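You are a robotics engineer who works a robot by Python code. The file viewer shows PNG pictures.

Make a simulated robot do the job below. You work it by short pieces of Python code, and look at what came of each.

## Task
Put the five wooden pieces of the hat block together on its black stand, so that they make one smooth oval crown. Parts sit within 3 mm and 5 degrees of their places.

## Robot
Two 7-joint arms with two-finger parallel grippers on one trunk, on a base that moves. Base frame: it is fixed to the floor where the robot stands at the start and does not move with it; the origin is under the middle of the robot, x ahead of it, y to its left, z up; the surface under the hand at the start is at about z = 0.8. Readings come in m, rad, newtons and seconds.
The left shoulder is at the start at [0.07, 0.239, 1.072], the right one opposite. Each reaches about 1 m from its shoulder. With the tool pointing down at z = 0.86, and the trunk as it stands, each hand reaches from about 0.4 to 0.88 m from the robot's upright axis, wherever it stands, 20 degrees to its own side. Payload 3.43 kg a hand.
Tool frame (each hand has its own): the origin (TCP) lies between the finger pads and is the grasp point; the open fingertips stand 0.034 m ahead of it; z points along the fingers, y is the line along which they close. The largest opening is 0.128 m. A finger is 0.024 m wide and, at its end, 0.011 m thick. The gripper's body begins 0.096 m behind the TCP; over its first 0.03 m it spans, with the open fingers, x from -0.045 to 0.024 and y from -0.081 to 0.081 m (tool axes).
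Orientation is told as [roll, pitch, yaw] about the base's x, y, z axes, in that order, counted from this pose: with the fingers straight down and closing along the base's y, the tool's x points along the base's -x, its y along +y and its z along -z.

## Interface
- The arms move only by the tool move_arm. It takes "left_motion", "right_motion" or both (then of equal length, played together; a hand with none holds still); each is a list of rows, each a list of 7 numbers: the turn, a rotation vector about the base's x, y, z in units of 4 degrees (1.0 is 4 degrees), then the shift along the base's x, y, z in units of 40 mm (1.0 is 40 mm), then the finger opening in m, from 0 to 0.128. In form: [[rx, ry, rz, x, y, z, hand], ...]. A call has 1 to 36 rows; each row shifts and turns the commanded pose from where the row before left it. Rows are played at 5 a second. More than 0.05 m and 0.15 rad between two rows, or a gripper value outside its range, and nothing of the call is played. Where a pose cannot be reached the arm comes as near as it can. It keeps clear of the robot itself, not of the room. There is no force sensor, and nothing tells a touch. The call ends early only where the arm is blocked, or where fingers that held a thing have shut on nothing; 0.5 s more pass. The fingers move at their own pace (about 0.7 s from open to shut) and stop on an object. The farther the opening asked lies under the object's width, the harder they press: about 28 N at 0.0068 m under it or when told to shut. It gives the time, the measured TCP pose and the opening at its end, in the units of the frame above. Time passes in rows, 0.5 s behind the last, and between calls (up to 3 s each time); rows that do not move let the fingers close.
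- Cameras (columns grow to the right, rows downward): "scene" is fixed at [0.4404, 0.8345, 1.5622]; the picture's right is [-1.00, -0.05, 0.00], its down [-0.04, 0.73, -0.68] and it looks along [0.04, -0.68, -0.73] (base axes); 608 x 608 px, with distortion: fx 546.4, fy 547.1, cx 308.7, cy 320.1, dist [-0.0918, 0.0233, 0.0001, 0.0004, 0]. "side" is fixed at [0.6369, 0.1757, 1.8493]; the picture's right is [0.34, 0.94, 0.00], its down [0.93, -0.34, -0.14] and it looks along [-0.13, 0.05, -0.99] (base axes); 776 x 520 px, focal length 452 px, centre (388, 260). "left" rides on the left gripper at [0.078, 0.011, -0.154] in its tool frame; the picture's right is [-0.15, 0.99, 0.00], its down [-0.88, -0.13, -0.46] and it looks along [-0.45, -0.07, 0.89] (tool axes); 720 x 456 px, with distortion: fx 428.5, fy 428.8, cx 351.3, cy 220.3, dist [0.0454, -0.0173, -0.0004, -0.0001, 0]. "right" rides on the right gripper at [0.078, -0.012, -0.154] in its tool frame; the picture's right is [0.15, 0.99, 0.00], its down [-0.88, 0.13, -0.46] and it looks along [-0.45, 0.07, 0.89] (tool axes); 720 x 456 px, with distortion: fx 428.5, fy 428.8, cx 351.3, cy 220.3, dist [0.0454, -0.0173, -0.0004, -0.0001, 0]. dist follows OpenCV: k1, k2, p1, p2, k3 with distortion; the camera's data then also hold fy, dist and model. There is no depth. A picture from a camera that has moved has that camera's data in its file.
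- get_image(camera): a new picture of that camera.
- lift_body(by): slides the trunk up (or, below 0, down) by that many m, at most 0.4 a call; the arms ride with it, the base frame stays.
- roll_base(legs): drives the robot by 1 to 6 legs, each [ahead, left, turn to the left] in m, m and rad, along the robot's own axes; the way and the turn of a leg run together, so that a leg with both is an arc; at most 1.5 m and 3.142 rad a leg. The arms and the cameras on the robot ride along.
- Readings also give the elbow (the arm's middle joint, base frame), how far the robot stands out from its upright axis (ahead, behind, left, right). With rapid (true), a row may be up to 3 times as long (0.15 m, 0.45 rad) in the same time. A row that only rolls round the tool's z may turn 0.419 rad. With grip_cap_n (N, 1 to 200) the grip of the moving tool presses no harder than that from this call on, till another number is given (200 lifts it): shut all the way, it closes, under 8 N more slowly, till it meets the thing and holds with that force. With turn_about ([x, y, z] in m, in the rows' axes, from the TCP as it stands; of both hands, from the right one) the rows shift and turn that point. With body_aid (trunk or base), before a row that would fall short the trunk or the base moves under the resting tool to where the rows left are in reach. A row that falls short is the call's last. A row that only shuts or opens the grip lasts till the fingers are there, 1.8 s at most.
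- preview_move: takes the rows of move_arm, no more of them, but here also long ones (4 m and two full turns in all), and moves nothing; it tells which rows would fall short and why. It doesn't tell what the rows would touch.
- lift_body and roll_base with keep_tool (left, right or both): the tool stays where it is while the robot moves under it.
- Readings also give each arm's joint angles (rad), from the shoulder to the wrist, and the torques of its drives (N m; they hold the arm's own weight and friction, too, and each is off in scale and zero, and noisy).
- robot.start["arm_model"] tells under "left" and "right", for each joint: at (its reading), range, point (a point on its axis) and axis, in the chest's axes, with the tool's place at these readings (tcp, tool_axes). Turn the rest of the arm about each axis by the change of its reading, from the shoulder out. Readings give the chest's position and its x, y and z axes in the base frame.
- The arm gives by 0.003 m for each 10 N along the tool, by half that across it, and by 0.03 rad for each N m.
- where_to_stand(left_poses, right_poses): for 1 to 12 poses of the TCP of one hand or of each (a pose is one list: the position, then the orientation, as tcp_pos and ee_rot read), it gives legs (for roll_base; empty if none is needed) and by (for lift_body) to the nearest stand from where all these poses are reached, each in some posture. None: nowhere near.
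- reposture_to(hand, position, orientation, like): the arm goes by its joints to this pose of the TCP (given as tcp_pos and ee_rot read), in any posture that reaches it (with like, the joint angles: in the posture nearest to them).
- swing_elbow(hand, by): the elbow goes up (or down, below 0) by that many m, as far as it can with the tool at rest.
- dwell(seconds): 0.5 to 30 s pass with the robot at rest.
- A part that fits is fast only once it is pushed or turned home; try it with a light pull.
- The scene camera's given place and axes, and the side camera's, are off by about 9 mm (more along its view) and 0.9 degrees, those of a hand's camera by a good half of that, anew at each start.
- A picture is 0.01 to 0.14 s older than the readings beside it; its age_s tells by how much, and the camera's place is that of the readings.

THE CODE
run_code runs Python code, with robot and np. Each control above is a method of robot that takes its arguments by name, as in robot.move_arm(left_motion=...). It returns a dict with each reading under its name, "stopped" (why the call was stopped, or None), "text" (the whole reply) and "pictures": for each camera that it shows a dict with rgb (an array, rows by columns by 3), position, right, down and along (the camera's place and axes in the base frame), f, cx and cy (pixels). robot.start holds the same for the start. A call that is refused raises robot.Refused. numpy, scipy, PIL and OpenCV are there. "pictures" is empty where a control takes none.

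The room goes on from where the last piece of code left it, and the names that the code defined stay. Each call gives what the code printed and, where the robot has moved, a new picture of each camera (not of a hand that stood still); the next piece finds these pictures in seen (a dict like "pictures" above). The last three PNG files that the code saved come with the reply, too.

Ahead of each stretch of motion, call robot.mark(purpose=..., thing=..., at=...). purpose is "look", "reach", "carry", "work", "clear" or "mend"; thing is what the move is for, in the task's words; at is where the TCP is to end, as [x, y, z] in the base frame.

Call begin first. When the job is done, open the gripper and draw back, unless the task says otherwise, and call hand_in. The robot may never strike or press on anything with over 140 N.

Request:
begin()

```text
The code runs in /workdir/runs/start0.
clock: 0.0
left_tcp_pos: [0.4179, 0.3963, 1.0426]
left_ee_rot: [-0.002, 0.003, -0.001]
left_gripper_width: 0.128
left_joint angles: [1.822, 1.232, -1.21, 2.145, 1.995, -2.011, 1.026]
left_joint torques: [9.64, -3.17, 10.32, -2.96, -0.03, 0.13, 0.07]
left_elbow: [0.2321, 0.6314, 1.1249]
right_tcp_pos: [0.6743, -0.0687, 1.0785]
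right_ee_rot: [-0.001, 0.002, 0.001]
right_gripper_width: 0.128
right_joint angles: [1.815, 0.248, -1.286, 1.204, -1.464, 1.97, -2.129]
right_joint torques: [30.91, -2.79, 9.63, 1.72, 0.04, 0.12, 0.07]
right_elbow: [0.4774, -0.311, 1.181]
trunk travel left (down, up): [-0.552, 0.388]
robot x, y, heading: [0.0, -0.0044, -0.001]
stands out: [0.73, 0.299, 0.714, 0.396]
chest position: [0.0043, 0.0026, 1.0725]
chest axes: [[1.0, 0.0, -0.0039], [0.0, 1.0, -0.0015], [0.0039, 0.0015, 1.0]]
at 0 s; pictures: scene, right, left, side
```

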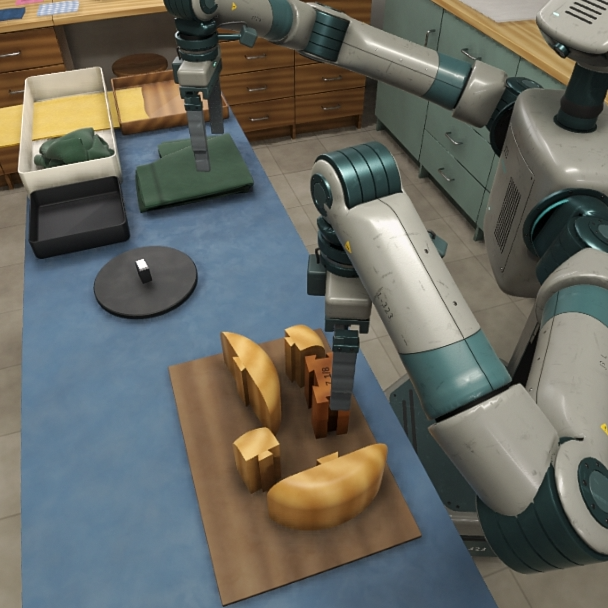

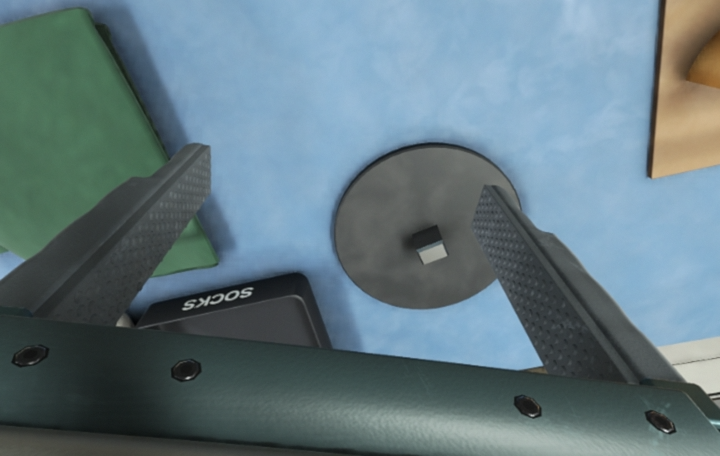

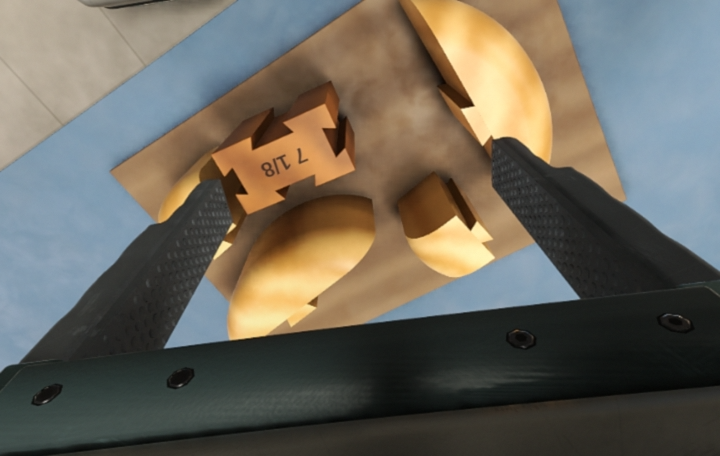

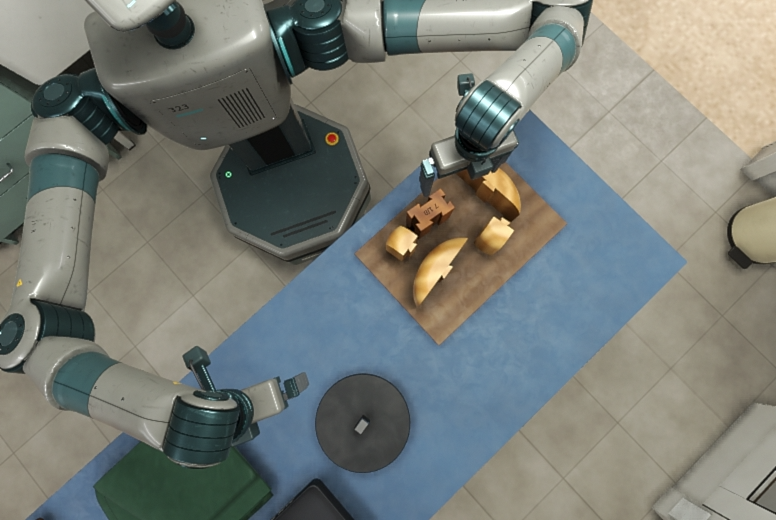

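```python
import numpy as np, cv2, os
from PIL import Image
print(robot.start.keys())
P=robot.start['pictures']
for k,v in P.items():
    print(k,{a:(b if a!='rgb' else b.shape) for a,b in v.items()})
def crop(pic,x0,y0,x1,y1,s,name):
    im=pic['rgb'] if isinstance(pic,dict) else pic
    c=cv2.resize(np.ascontiguousarray(im[y0:y1,x0:x1]),None,fx=s,fy=s,interpolation=cv2.INTER_CUBIC)
    Image.fromarray(c).save(name)
crop(P['scene'],160,300,440,560,4,'a.png')
crop(P['left'],130,0,600,350,2.5,'b.png')
crop(P['side'],340,140,580,350,5,'c.png')
print(robot.start['arm_model'])
print(os.getcwd())
```

```text
dict_keys(['stopped', 'text', 'clock', 'left_tcp_pos', 'left_ee_rot', 'left_gripper_width', 'left_joint angles', 'left_joint torques', 'left_elbow', 'right_tcp_pos', 'right_ee_rot', 'right_gripper_width', 'right_joint angles', 'right_joint torques', 'right_elbow', 'trunk travel left (down, up)', 'robot x, y, heading', 'stands out', 'chest position', 'chest axes', 'pictures', 'arm_model'])
scene {'position': array([0.4404, 0.8345, 1.5622]), 'right': array([-0.9985, -0.0539,  0.    ]), 'down': array([-0.0395,  0.731 , -0.6812]), 'along': array([ 0.0367, -0.6802, -0.7321]), 'f': 546.4, 'cx': 308.7, 'cy': 320.1, 'fy': 547.1, 'dist': array([-0.0918,  0.0233,  0.0001,  0.0004,  0.    ]), 'model': 'radial', 'age_s': 0.101, 'rgb': (608, 608, 3)}
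right {'position': array([ 0.5957, -0.0798,  1.2327]), 'right': array([-1.467e-01,  9.892e-01, -4.000e-04]), 'down': array([0.8809, 0.1308, 0.4548]), 'along': array([ 0.45  ,  0.0664, -0.8905]), 'f': 428.5, 'cx': 351.3, 'cy': 220.3, 'fy': 428.8, 'dist': array([ 0.0454, -0.0173, -0.0004, -0.0001,  0.    ]), 'model': 'radial', 'age_s': 0.021, 'rgb': (456, 720, 3)}
left {'position': array([0.3406, 0.4045, 1.1973]), 'right': array([ 0.1459,  0.9893, -0.001 ]), 'down': array([ 0.8811, -0.1295,  0.4547]), 'along': array([ 0.4497, -0.0672, -0.8906]), 'f': 428.5, 'cx': 351.3, 'cy': 220.3, 'fy': 428.8, 'dist': array([ 0.0454, -0.0173, -0.0004, -0.0001,  0.    ]), 'model': 'radial', 'age_s': 0.047, 'rgb': (456, 720, 3)}
side {'position': array([0.6369, 0.1757, 1.8493]), 'right': array([0.3405, 0.9403, 0.    ]), 'down': array([ 0.9314, -0.3373, -0.1366]), 'along': array([-0.1284,  0.0465, -0.9906]), 'f': 452.1, 'cx': 388.0, 'cy': 260.0, 'age_s': 0.12, 'rgb': (520, 776, 3)}
{'left': {'at': [1.8216, 1.23203, -1.20864, 2.14553, 1.99526, -2.01097, 1.02556], 'range': [[-1.15192, 2.96706], [-0.40143, 2.56563], [-2.56563, 2.56563], [0.03491, 2.51327], [-2.86234, 2.86234], [-2.00713, 2.00713], [-3.00197, 3.00197]], 'point': [[0.0658, 0.1617, 0.0009], [0.0658, 0.2379, 0.001], [0.1071, 0.3591, 0.0119], [0.2285, 0.6317, 0.0559], [0.3011, 0.5686, 0.1143], [0.4079, 0.3914, 0.2122], [0.4083, 0.3915, 0.1572]], 'axis': [[0.0, -1.0, -0.0015], [-0.2521, -0.0014, 0.9677], [-0.3217, -0.943, -0.0852], [0.5591, -0.1165, -0.8209], [-0.4666, 0.7742, -0.4277], [-0.8548, -0.5189, -0.0068], [-0.0067, -0.002, 1.0]], 'slides': [False, False, False, False, False, False, False], 'tcp': [0.4095, 0.3919, -0.0238], 'tool_axes': [[-1.0, -0.0004, -0.0067], [-0.0004, 1.0, 0.002], [0.0067, 0.002, -1.0]]}, 'right': {'at':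 [1.81462, 0.24801, -1.28648, 1.20445, -1.46381, 1.97065, -2.12913], 'range': [[-1.15192, 2.96706], [-0.40143, 2.56563], [-2.56563, 2.56563], [0.03491, 2.51327], [-2.86234, 2.86234], [-2.00713, 2.00713], [-3.00197, 3.00197]], 'point': [[0.0658, -0.1649, 0.0004], [0.0658, -0.241, 0.0003], [0.1866, -0.2726, 0.0308], [0.4736, -0.316, 0.1127], [0.5527, -0.2503, 0.1585], [0.6639, -0.0718, 0.2488], [0.6643, -0.0717, 0.1938]], 'axis': [[0.0, -1.0, -0.0015], [0.2452, 0.0014, -0.9695], [0.9398, -0.2459, 0.2373], [-0.3021, -0.2733, 0.9133], [0.4858, 0.7802, 0.3941], [-0.8478, 0.5303, -0.0048], [0.0069, 0.0019, -1.0]], 'slides': [False, False, False, False, False, False, False], 'tcp': [0.6655, -0.0713, 0.0128], 'tool_axes': [[-1.0, 0.0006, -0.0069], [0.0006, 1.0, 0.0019], [0.0069, 0.0019, -1.0]]}}
/workdir/runs/start0
at 0 s; pictures: a.png, b.png, c.png
```

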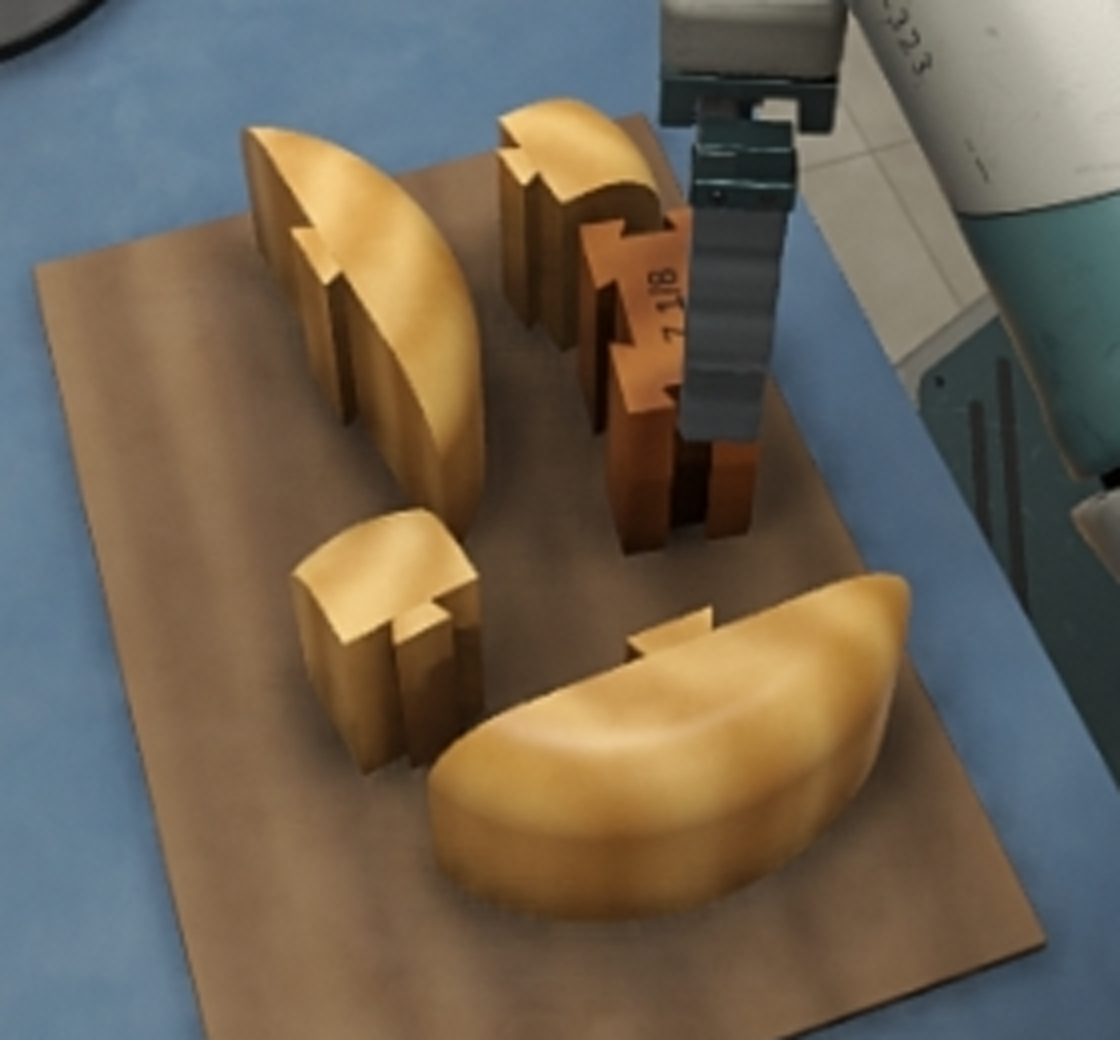

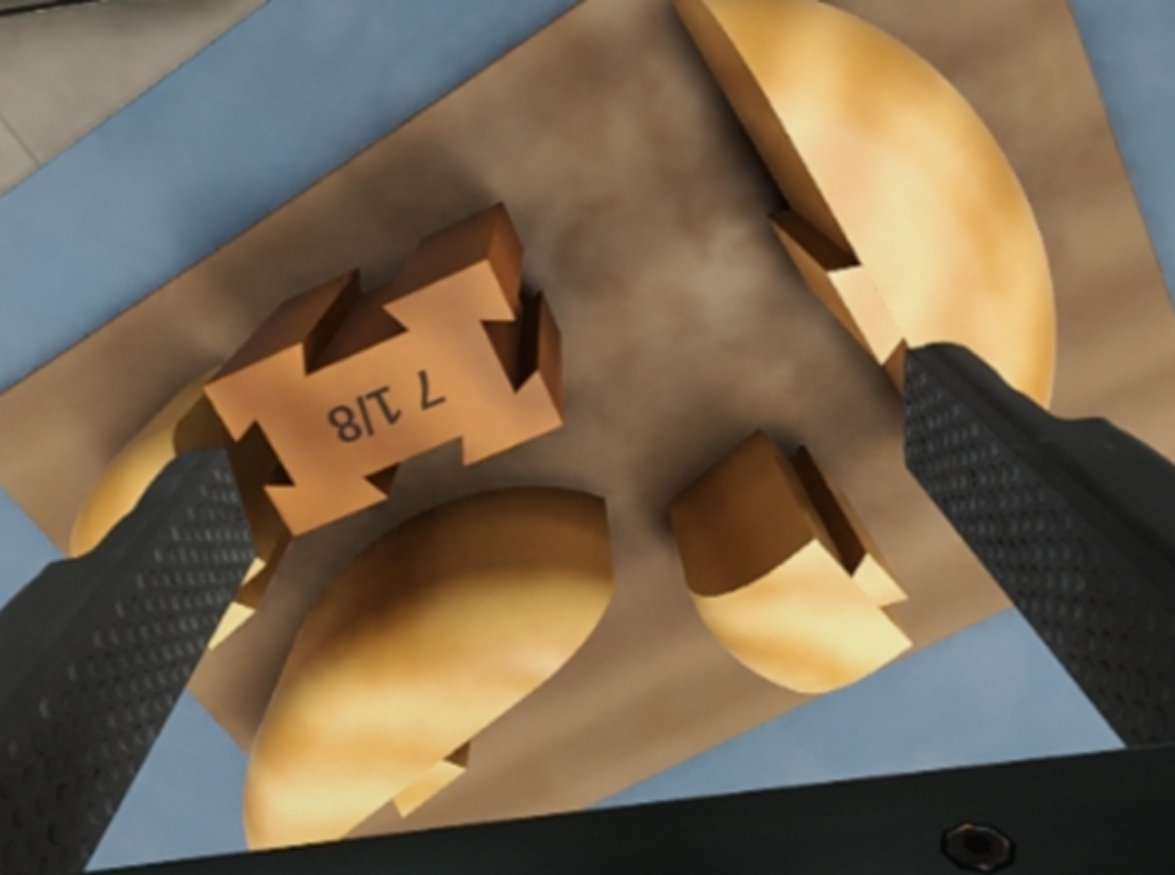

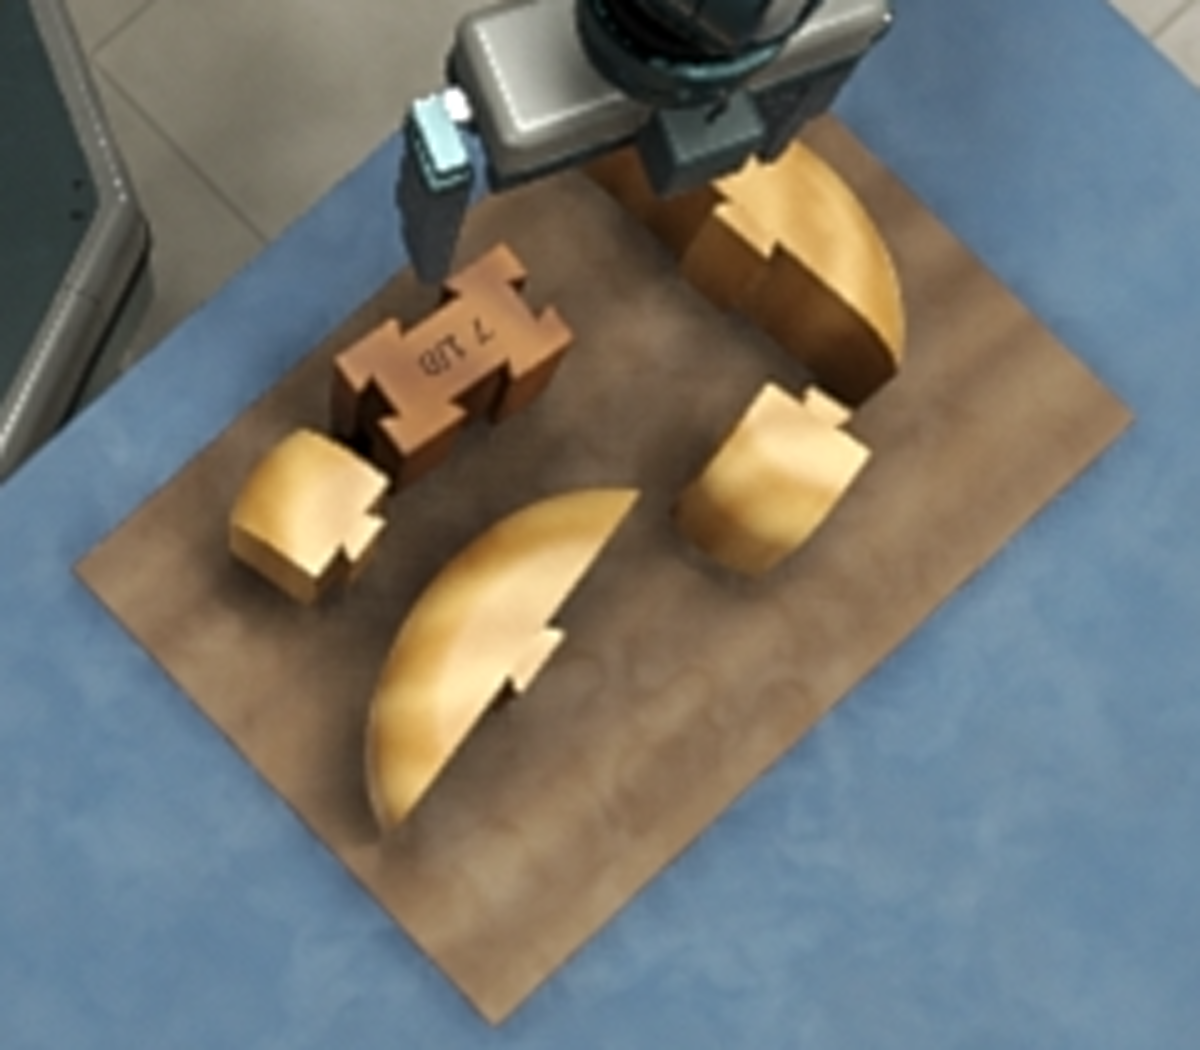

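```python
crop(P['scene'],80,230,215,330,8,'a.png')
crop(P['right'],320,130,540,320,5,'b.png')
crop(P['side'],300,360,425,485,8,'c.png')
```

```text
at 0 s; pictures: a.png, b.png, c.png
```

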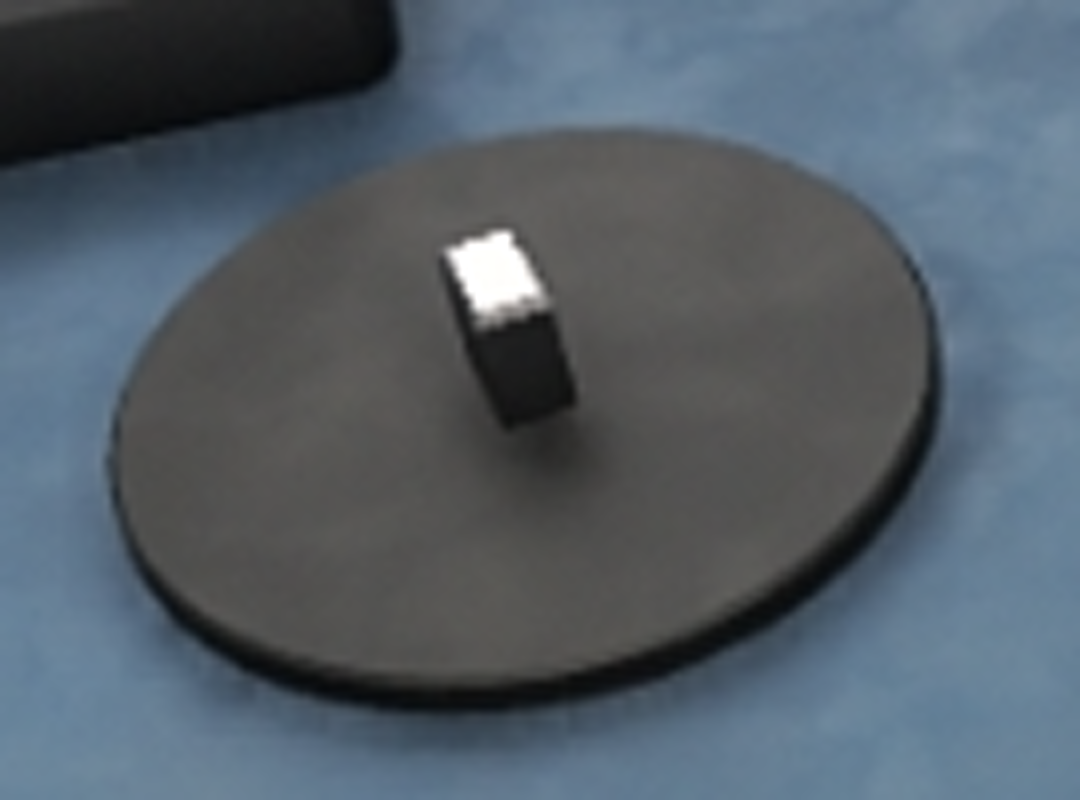

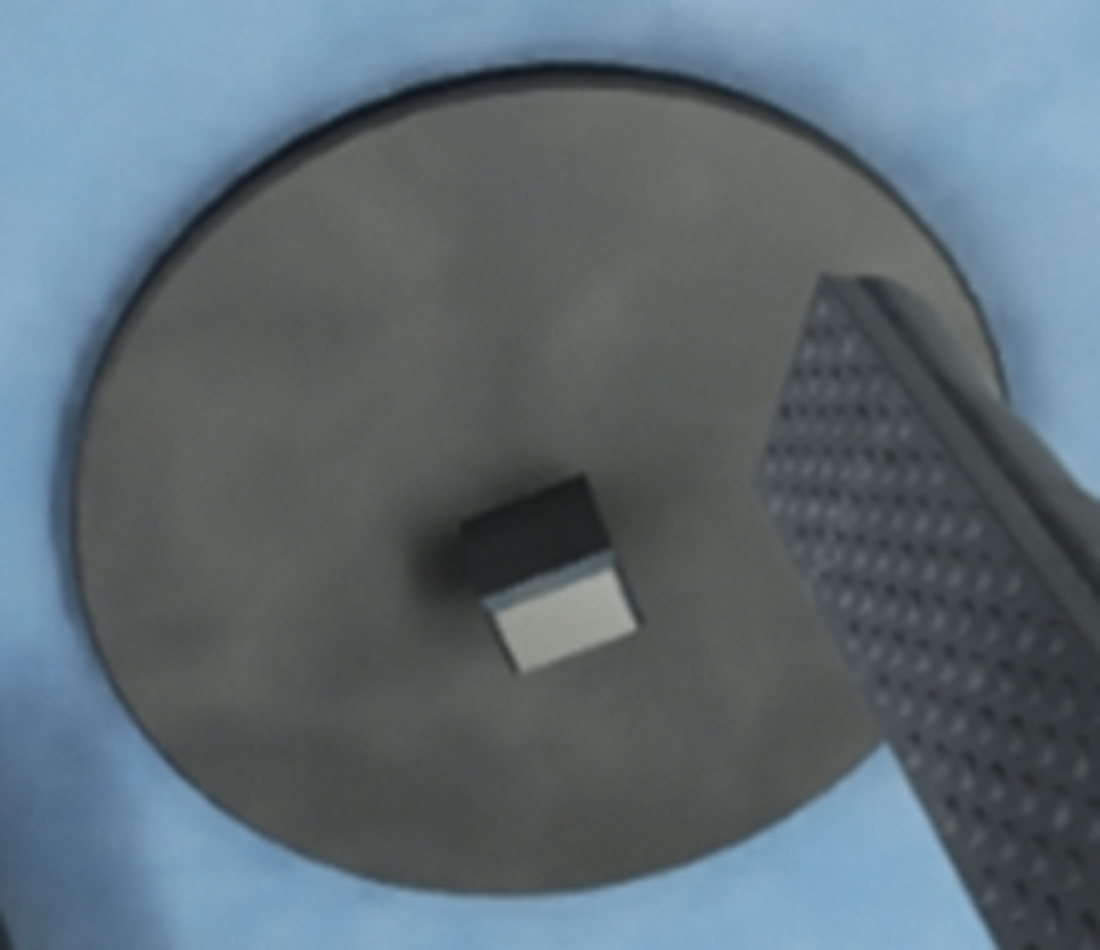

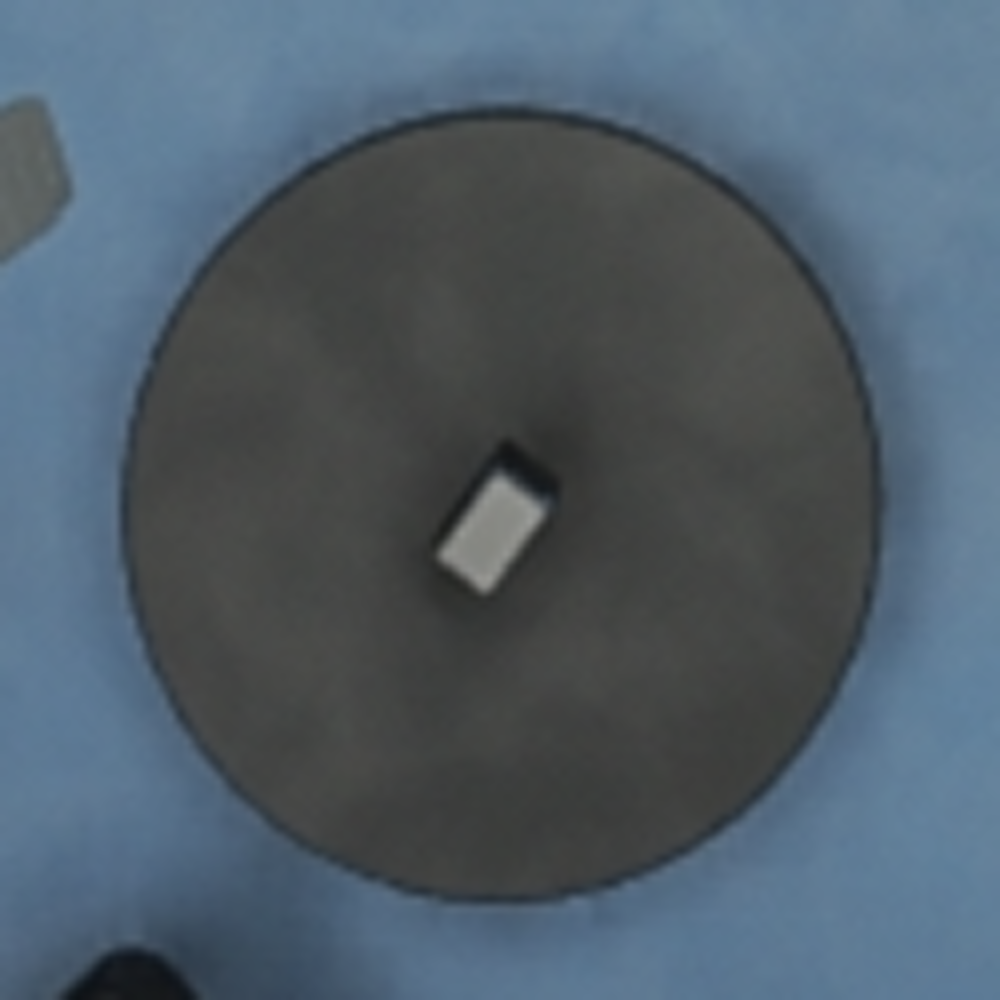

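```python
from scipy.spatial.transform import Rotation as Rot
from scipy.optimize import least_squares
r=robot.get_image(camera='left')
print(r.keys()); print(r['text'])
def avgpic(cam,n=6):
    ps=[robot.get_image(camera=cam)['pictures'][cam] for _ in range(n)]
    p=dict(ps[-1]); st=np.stack([q['rgb'].astype(np.float32) for q in ps])
    p['rgbf']=st.mean(0); p['rgb']=np.clip(p['rgbf']+.5,0,255).astype(np.uint8)
    p['noise']=st.std(0).mean()
    return p
A0={c:avgpic(c,4) for c in ['left','right','scene','side']}
for c in A0: print(c,A0[c]['noise'],A0[c]['position'],A0[c]['along'])
crop(A0['left'],190,60,400,230,6,'a.png')
crop(A0['left'],380,150,520,290,8,'b.png')
crop(A0['scene'],215,410,300,500,12,'c.png')
```

```text
dict_keys(['stopped', 'text', 'taken', 'pictures'])
taken
left 6.0213017 [0.3406 0.4045 1.1973] [ 0.4497 -0.0672 -0.8906]
right 2.2356145 [ 0.5957 -0.0798  1.2327] [ 0.45    0.0664 -0.8905]
scene 0.6029064 [0.4404 0.8345 1.5622] [ 0.0367 -0.6802 -0.7321]
side 0.61705625 [0.6369 0.1757 1.8493] [-0.1284  0.0465 -0.9906]
at 0 s; pictures: a.png, b.png, c.png
```

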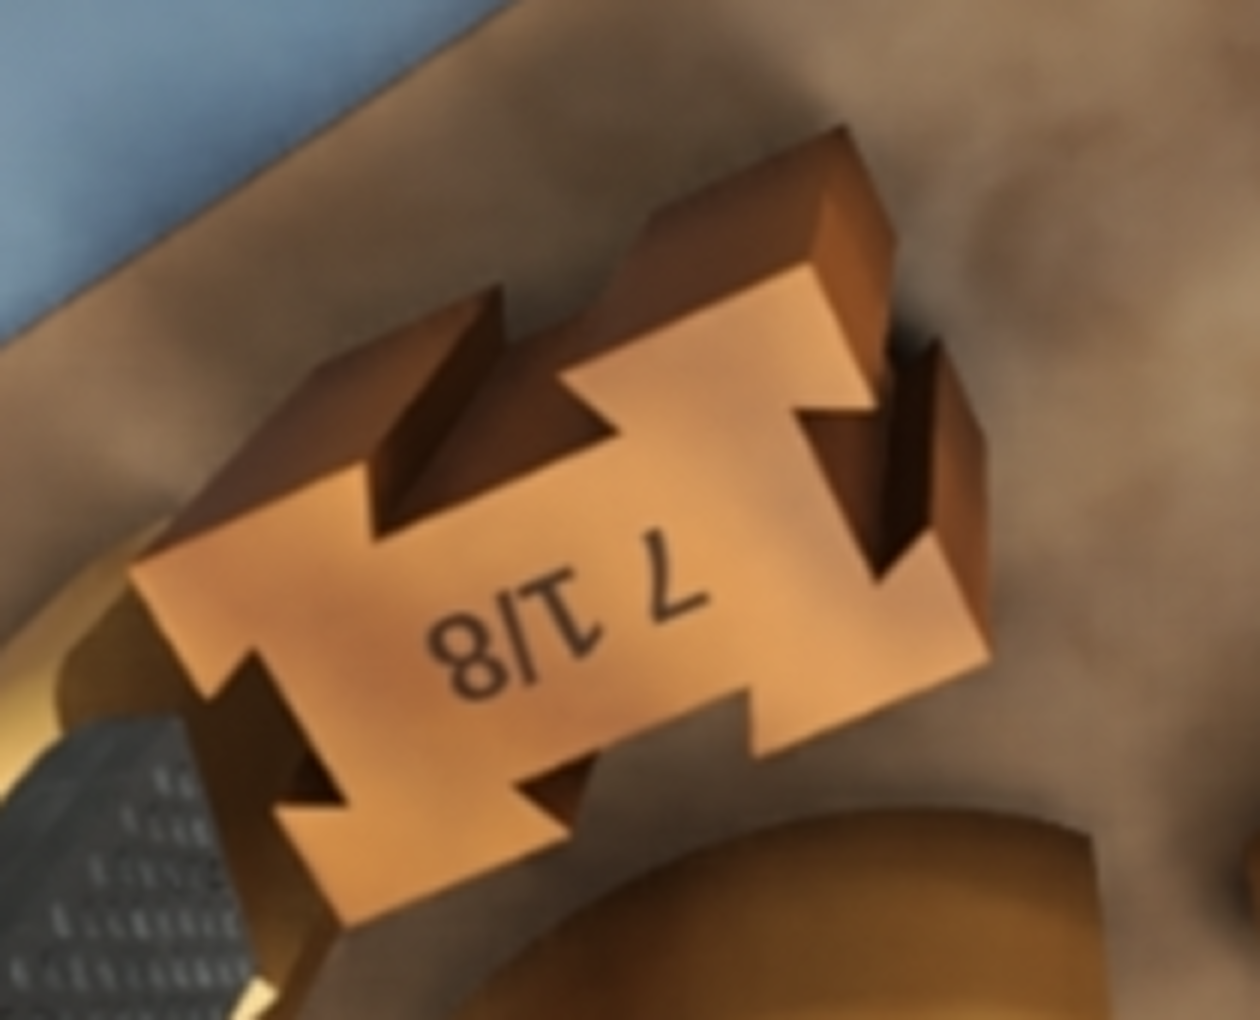

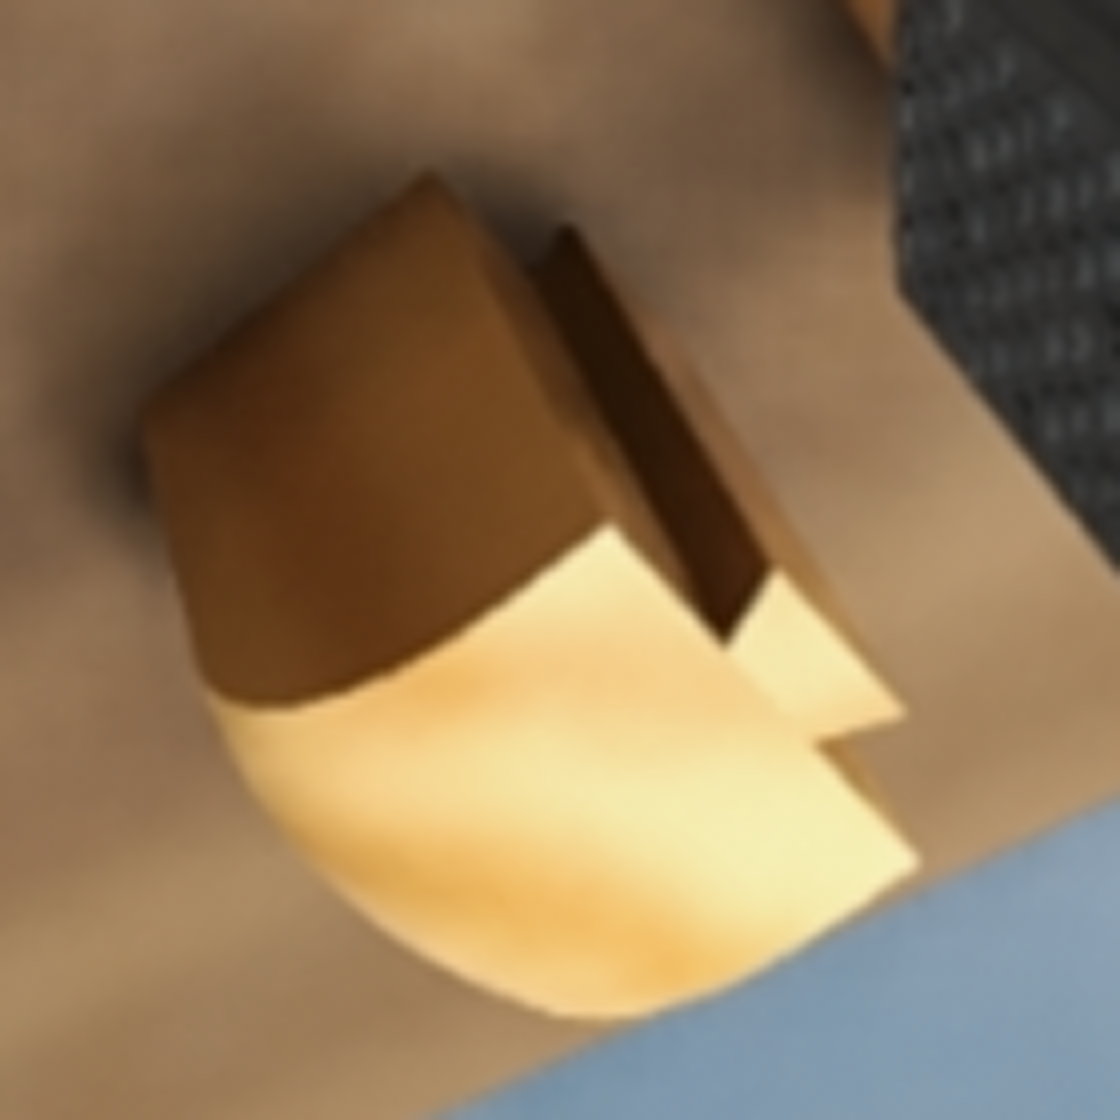

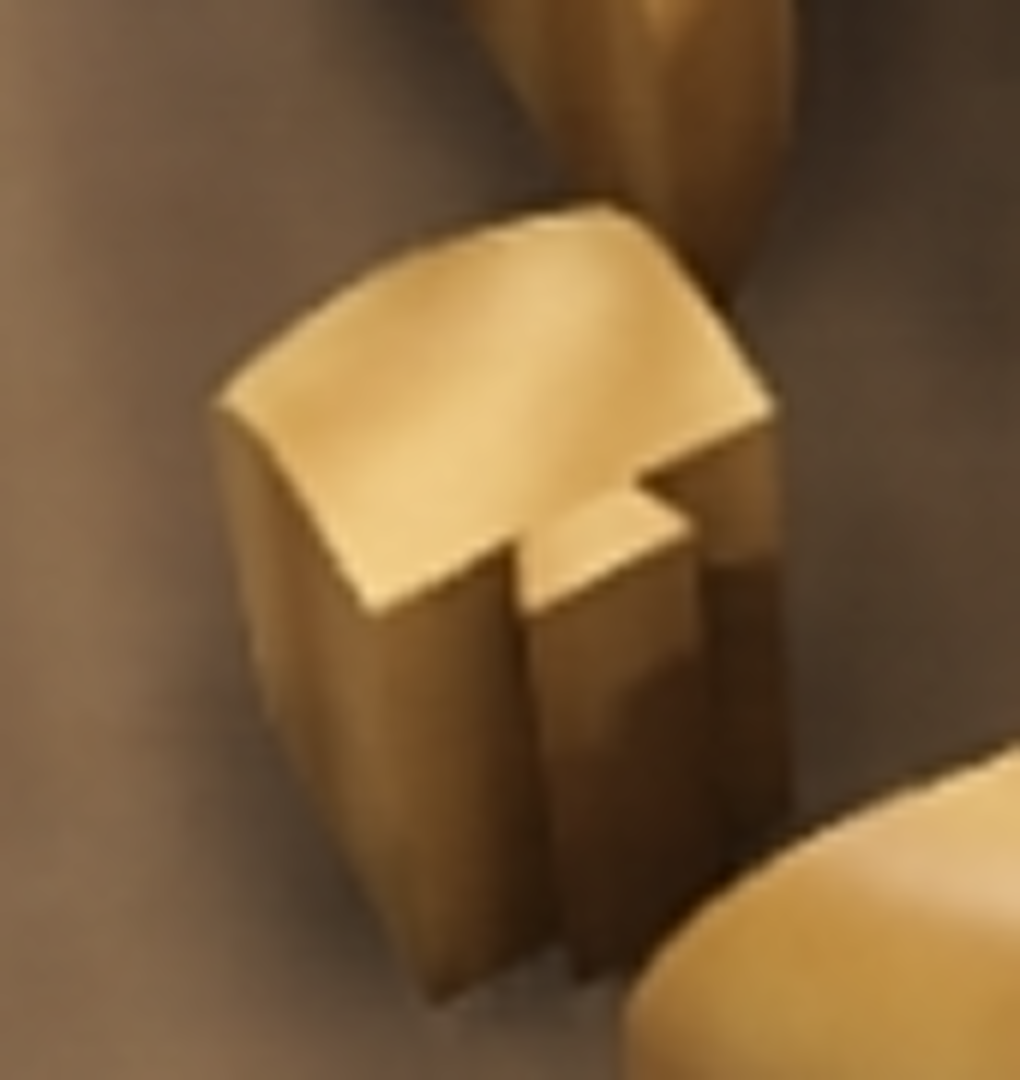

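```python
def camR(p):
    R=np.stack([p['right'],p['down'],p['along']],1).astype(float)
    U,S,Vt=np.linalg.svd(R); return U@Vt
class Cam:
    def __init__(s,p,R=None,t=None):
        s.p=p; s.R=camR(p) if R is None else R; s.t=np.array(p['position'],float) if t is None else t
        s.K=np.array([[p['f'],0,p['cx']],[0,p.get('fy',p['f']),p['cy']],[0,0,1.]]); s.d=np.array(p.get('dist',np.zeros(5)),float)
    def adj(s,x):
        return Cam(s.p,s.R@Rot.from_rotvec(x[:3]).as_matrix(),s.t+s.R@x[3:6])
    def proj(s,X):
        X=np.atleast_2d(X); c=(X-s.t)@s.R; x=c[:,0]/c[:,2]; y=c[:,1]/c[:,2]; r2=x*x+y*y
        k1,k2,p1,p2,k3=s.d; f=1+k1*r2+k2*r2*r2+k3*r2**3
        xd=x*f+2*p1*x*y+p2*(r2+2*x*x); yd=y*f+p1*(r2+2*y*y)+2*p2*x*y
        return np.stack([s.K[0,0]*xd+s.K[0,2],s.K[1,1]*yd+s.K[1,2]],1)
    def ray(s,uv):
        uv=np.atleast_2d(np.array(uv,float))
        n=cv2.undistortPointsIter(uv[:,None,:],s.K,s.d,None,None,(3,50,1e-10))[:,0,:]
        d=np.c_[n,np.ones(len(n))]@s.R.T; return d/np.linalg.norm(d,axis=1,keepdims=True)
    def onz(s,uv,z):
        d=s.ray(uv); return s.t+d*((z-s.t[2])/d[:,2])[:,None]
def un(x0,y0,s): return lambda X,Y:(x0+(X+.5)/s-.5,y0+(Y+.5)/s-.5)
def tri(obs):
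    A=np.zeros((3,3));b=np.zeros(3)
    for c,uv in obs:
        d=c.ray(uv)[0]; M=np.eye(3)-np.outer(d,d); A+=M; b+=M@c.t
    return np.linalg.solve(A,b)
C0={k:Cam(A0[k]) for k in A0}
L6=un(190,60,6); L8=un(380,150,8); L25=un(130,0,2.5); S4=un(160,300,4); S12=un(215,410,12); D5=un(340,140,5)
Sp=un(80,230,8); Rp=un(320,130,5); Dp=un(300,360,8)
pts={
'C1':{'left':L6(130,570),'side':D5(335,357)},
'C2':{'left':L6(811,261),'side':D5(503,243)},
'C3':{'left':L6(991,657),'side':D5(574,337),'scene':S4(629,413)},
'C4':{'left':L6(346,929),'side':D5(405,456),'scene':S4(581,226)},
'C3b':{'left':L6(986,440),'scene':S4(625,554)},
'B1':{'left':(110,172),'side':D5(75,568),'scene':S4(642,114)},
'B2':{'right':(651,177),'side':D5(497,1024),'scene':S4(35,268)},
'B3':{'side':D5(1135,417),'scene':(223,604)},
'E1a':{'left':L8(611,521),'side':D5(770,381),'scene':S12(776,408)},
'E1b':{'left':L8(921,862),'side':D5(871,453),'scene':S12(371,615)},
'E1c':{'left':L8(777,568),'side':D5(814,388),'scene':S12(692,525)},
'E1d':{'left':L8(908,714),'side':D5(852,414),'scene':S12(531,613)},
'E2a':{'side':D5(390,482),'scene':S4(563,202)},
'E2b':{'side':D5(315,579),'scene':S4(500,120)},
'S1c':{'left':L25(466,768),'side':D5(564,630),'scene':S4(327,283)},
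'S1d':{'left':L25(403,816),'side':D5(522,694),'scene':S4(292,230)},
'S2c':{'left':L25(828,272),'side':D5(714,208),'scene':S4(712,606)},
'S2d':{'left':L25(884,364),'side':D5(770,257),'scene':S4(628,640)},
'P1':{'right':Rp(494,615),'side':Dp(436,556),'scene':Sp(510,231)},
'P2':{'right':Rp(611,568),'side':Dp(501,472),'scene':Sp(543,297)},
'P3':{'right':Rp(638,627),'side':Dp(548,508),'scene':Sp(478,316)},
'P4':{'right':Rp(521,674),'side':Dp(486,596),'scene':Sp(446,251)},
}
names=list(pts); cams=['left','right','scene','side']
X0=np.array([tri([(C0[c],uv) for c,uv in pts[n].items()]) for n in names])
sig={'left':(0.005,0.003),'right':(0.005,0.003),'scene':(0.009,0.006),'side':(0.009,0.006)}
def res(x):
    cs={c:C0[c].adj(x[6*i:6*i+6]) for i,c in enumerate(cams)}; X=x[24:].reshape(-1,3); r=[]
    for j,n in enumerate(names):
        for c,uv in pts[n].items(): r+=list((cs[c].proj(X[j])[0]-uv)/0.4)
    for i,c in enumerate(cams): r+=list(x[6*i:6*i+3]/sig[c][0])+list(x[6*i+3:6*i+6]/sig[c][1])
    g=lambda n:X[names.index(n)]
    for a,b in [('B1','B2'),('B2','B3'),('C1','C2'),('C2','C3'),('C3','C4'),('B1','C3b'),('S1c','S2c'),('S1d','S2d'),('E1a','E2a'),('E1b','E2b')]: r.append((g(a)[2]-g(b)[2])/0.0003)
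    return np.array(r)
sol=least_squares(res,np.r_[np.zeros(24),X0.ravel()],loss='soft_l1')
np.set_printoptions(precision=4,suppress=True,linewidth=150)
print(sol.cost); print(sol.x[:24].reshape(4,6))
X1=dict(zip(names,sol.x[24:].reshape(-1,3)))
for j,n in enumerate(names): print(n,X0[j],X1[n])
C1={c:C0[c].adj(sol.x[6*i:6*i+6]) for i,c in enumerate(cams)}
adj0=sol.x[:24].reshape(4,6).copy()
```

```text
12.859220887949956
[[ 0.0015  0.001   0.0021 -0.0027  0.0009  0.002 ]
 [-0.0008  0.0024  0.0043  0.001   0.0005 -0.0014]
 [ 0.0062 -0.0013 -0.0113  0.0026  0.0088 -0.005 ]
 [ 0.0023 -0.0059  0.0001 -0.0011 -0.0004  0.0007]]
C1 [0.4255 0.2922 0.9002] [0.4236 0.2887 0.901 ]
C2 [0.402 0.379 0.895] [0.3998 0.375  0.9009]
C3 [0.4519 0.3905 0.9063] [0.4494 0.3883 0.9009]
C4 [0.4755 0.3045 0.9055] [0.4735 0.3018 0.901 ]
C3b [0.4505 0.3895 0.8101] [0.4498 0.3882 0.8027]
B1 [0.4564 0.1548 0.8073] [0.4541 0.1507 0.8026]
B2 [0.7195 0.2612 0.8047] [0.7177 0.2619 0.8026]
B3 [0.5617 0.6437 0.8194] [0.5564 0.6451 0.8026]
E1a [0.4992 0.4611 0.9079] [0.497  0.4595 0.9019]
E1b [0.5422 0.4899 0.9071] [0.5402 0.4887 0.901 ]
E1c [0.5075 0.4769 0.9075] [0.505  0.4752 0.901 ]
E1d [0.5243 0.4885 0.9079] [0.5222 0.4873 0.902 ]
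E2a [0.4855 0.2951 0.9117] [0.4813 0.2912 0.9019]
E2b [0.5134 0.2514 0.9089] [0.5099 0.2478 0.901 ]
S1c [0.5688 0.3403 0.9078] [0.5674 0.3378 0.9021]
S1d [0.5872 0.3142 0.9061] [0.5853 0.312  0.9014]
S2c [0.4199 0.4672 0.9079] [0.417  0.4656 0.902 ]
S2d [0.4478 0.4818 0.9075] [0.4452 0.4805 0.9014]
P1 [0.819  0.0264 0.8501] [0.8188 0.0264 0.8475]
P2 [0.8051 0.0489 0.8482] [0.8049 0.0488 0.8456]
P3 [0.8183 0.0577 0.849 ] [0.818  0.0577 0.8462]
P4 [0.8328 0.0353 0.8502] [0.8326 0.0353 0.8474]
at 0 s; pictures: none, as the robot has not moved
```

```python
from scipy.ndimage import map_coordinates, gaussian_filter
def samp(img,uv):
    return np.stack([map_coordinates(img[...,k],[uv[...,1],uv[...,0]],order=3,mode='nearest',prefilter=False) for k in range(3)],-1)
from scipy.ndimage import spline_filter
def prep(p):
    if 'spl' not in p:
        f=p.get('rgbf',p['rgb']).astype(np.float64)
        p['spl']=np.stack([spline_filter(f[...,k],3) for k in range(3)],-1)
    return p['spl']
def edgepts(p,a,b,w=2.5,margin=2.0,step=1.0,minc=6):
    a=np.array(a,float);b=np.array(b,float);L=np.linalg.norm(b-a)
    if L<2*margin+1: return np.zeros((0,2))
    d=(b-a)/L;n=np.array([-d[1],d[0]]); ts=np.arange(margin,L-margin+1e-6,step)
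    ss=np.arange(-w-1,w+1.001,0.125); uv=a+ts[:,None,None]*d+ss[None,:,None]*n
    v=samp(prep(p),uv); g=np.linalg.norm(v[:,8:]-v[:,:-8],axis=-1); sc=ss[4:-4]
    out=[]
    for i in range(len(ts)):
        k=np.argmax(g[i])
        if k<3 or k>len(sc)-4 or g[i,k]<minc: continue
        lo=k;hi=k
        while lo>0 and g[i,lo-1]>0.6*g[i,k]: lo-=1
        while hi<len(sc)-1 and g[i,hi+1]>0.6*g[i,k]: hi+=1
        ww=g[i,lo:hi+1]-0.6*g[i,k]; s0=(ww*sc[lo:hi+1]).sum()/ww.sum()
        out.append(a+ts[i]*d+s0*n)
    return np.array(out).reshape(-1,2)
def fitline(q):
    for _ in range(3):
        m=q.mean(0);U,S,Vt=np.linalg.svd(q-m);n=Vt[1];e=(q-m)@n
        k=np.abs(e)<max(2.5*e.std(),1e-9)
        if k.sum()>=2:q=q[k]
    return np.r_[n,-n@m]
def refpoly(p,P,closed=True,**kw):
    P=np.array(P,float);n=len(P)
    for it in range(2):
        ls=[fitline(edgepts(p,P[i],P[(i+1)%n],**kw)) for i in range(n if closed else n-1)]
        Q=P.copy()
        for i in (range(n) if closed else range(1,n-1)):
            h=np.cross(ls[i-1],ls[i]);Q[i]=h[:2]/h[2]
        P=Q
    return P
cp=[(130,570),(363,462),(375,543),(622,433),(558,376),(811,261),(875,408),(793,408),(878,585),(931,528),(991,657),(756,761),(750,686),(513,785),(571,833),(346,929),(274,805),(350,806),(254,648),(209,700)]
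core_uv0=refpoly(A0['left'],[L6(*q) for q in cp])
W=C1['left'].onz(core_uv0,0.901)[:,:2]
c=W[[0,5,10,15]].mean(0); u=(W[5]-W[0]+W[10]-W[15]); u/=np.linalg.norm(u); v=np.array([-u[1],u[0]])
print(c,np.degrees(np.arctan2(u[1],u[0]))); print(np.round(np.c_[(W-c)@u,(W-c)@v]*1000,2))
ep=[(520,590),(611,521),(725,650),(777,568),(908,714),(812,742),(921,862),(820,930)]
e_uv0=refpoly(A0['left'],[L8(*q) for q in ep],closed=False)
W=C1['left'].onz(e_uv0,0.901)[:,:2]; c=W[[1,6]].mean(0); u=W[6]-W[1];u/=np.linalg.norm(u); v=np.array([-u[1],u[0]])
print(c,np.degrees(np.arctan2(v[1],v[0]))); print(np.round(np.c_[(W-c)@u,(W-c)@v]*1000,2))
crop(A0['left'],390,0,570,180,6,'a.png')
crop(A0['scene'],210,315,340,445,9,'b.png')
crop(A0['scene'],255,430,400,540,8,'c.png')
```

```text
[0.4366 0.3383] 105.27955933487291
[[-44.77  25.83]
 [-12.27  25.96]
 [-16.42  17.  ]
 [ 16.62  16.89]
 [ 12.83  25.78]
 [ 44.89  25.85]
 [ 45.03   7.56]
 [ 35.92  11.67]
 [ 36.02 -11.54]
 [ 44.84  -7.6 ]
 [ 44.81 -25.85]
 [ 12.63 -25.9 ]
 [ 16.69 -16.82]
 [-16.37 -16.99]
 [-12.35 -25.93]
 [-44.93 -25.83]
 [-44.91  -7.46]
 [-36.05 -11.52]
 [-35.85  11.6 ]
 [-44.93   7.45]]
[0.5189 0.4742] 124.63792217081966
[[-26.03 -10.59]
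 [-25.98  -0.  ]
 [ -7.52   0.16]
 [-11.27   8.8 ]
 [ 10.91   8.74]
 [  6.96  -0.16]
 [ 25.98  -0.  ]
 [ 25.7  -12.24]]
at 0 s; pictures: a.png, b.png, c.png
```

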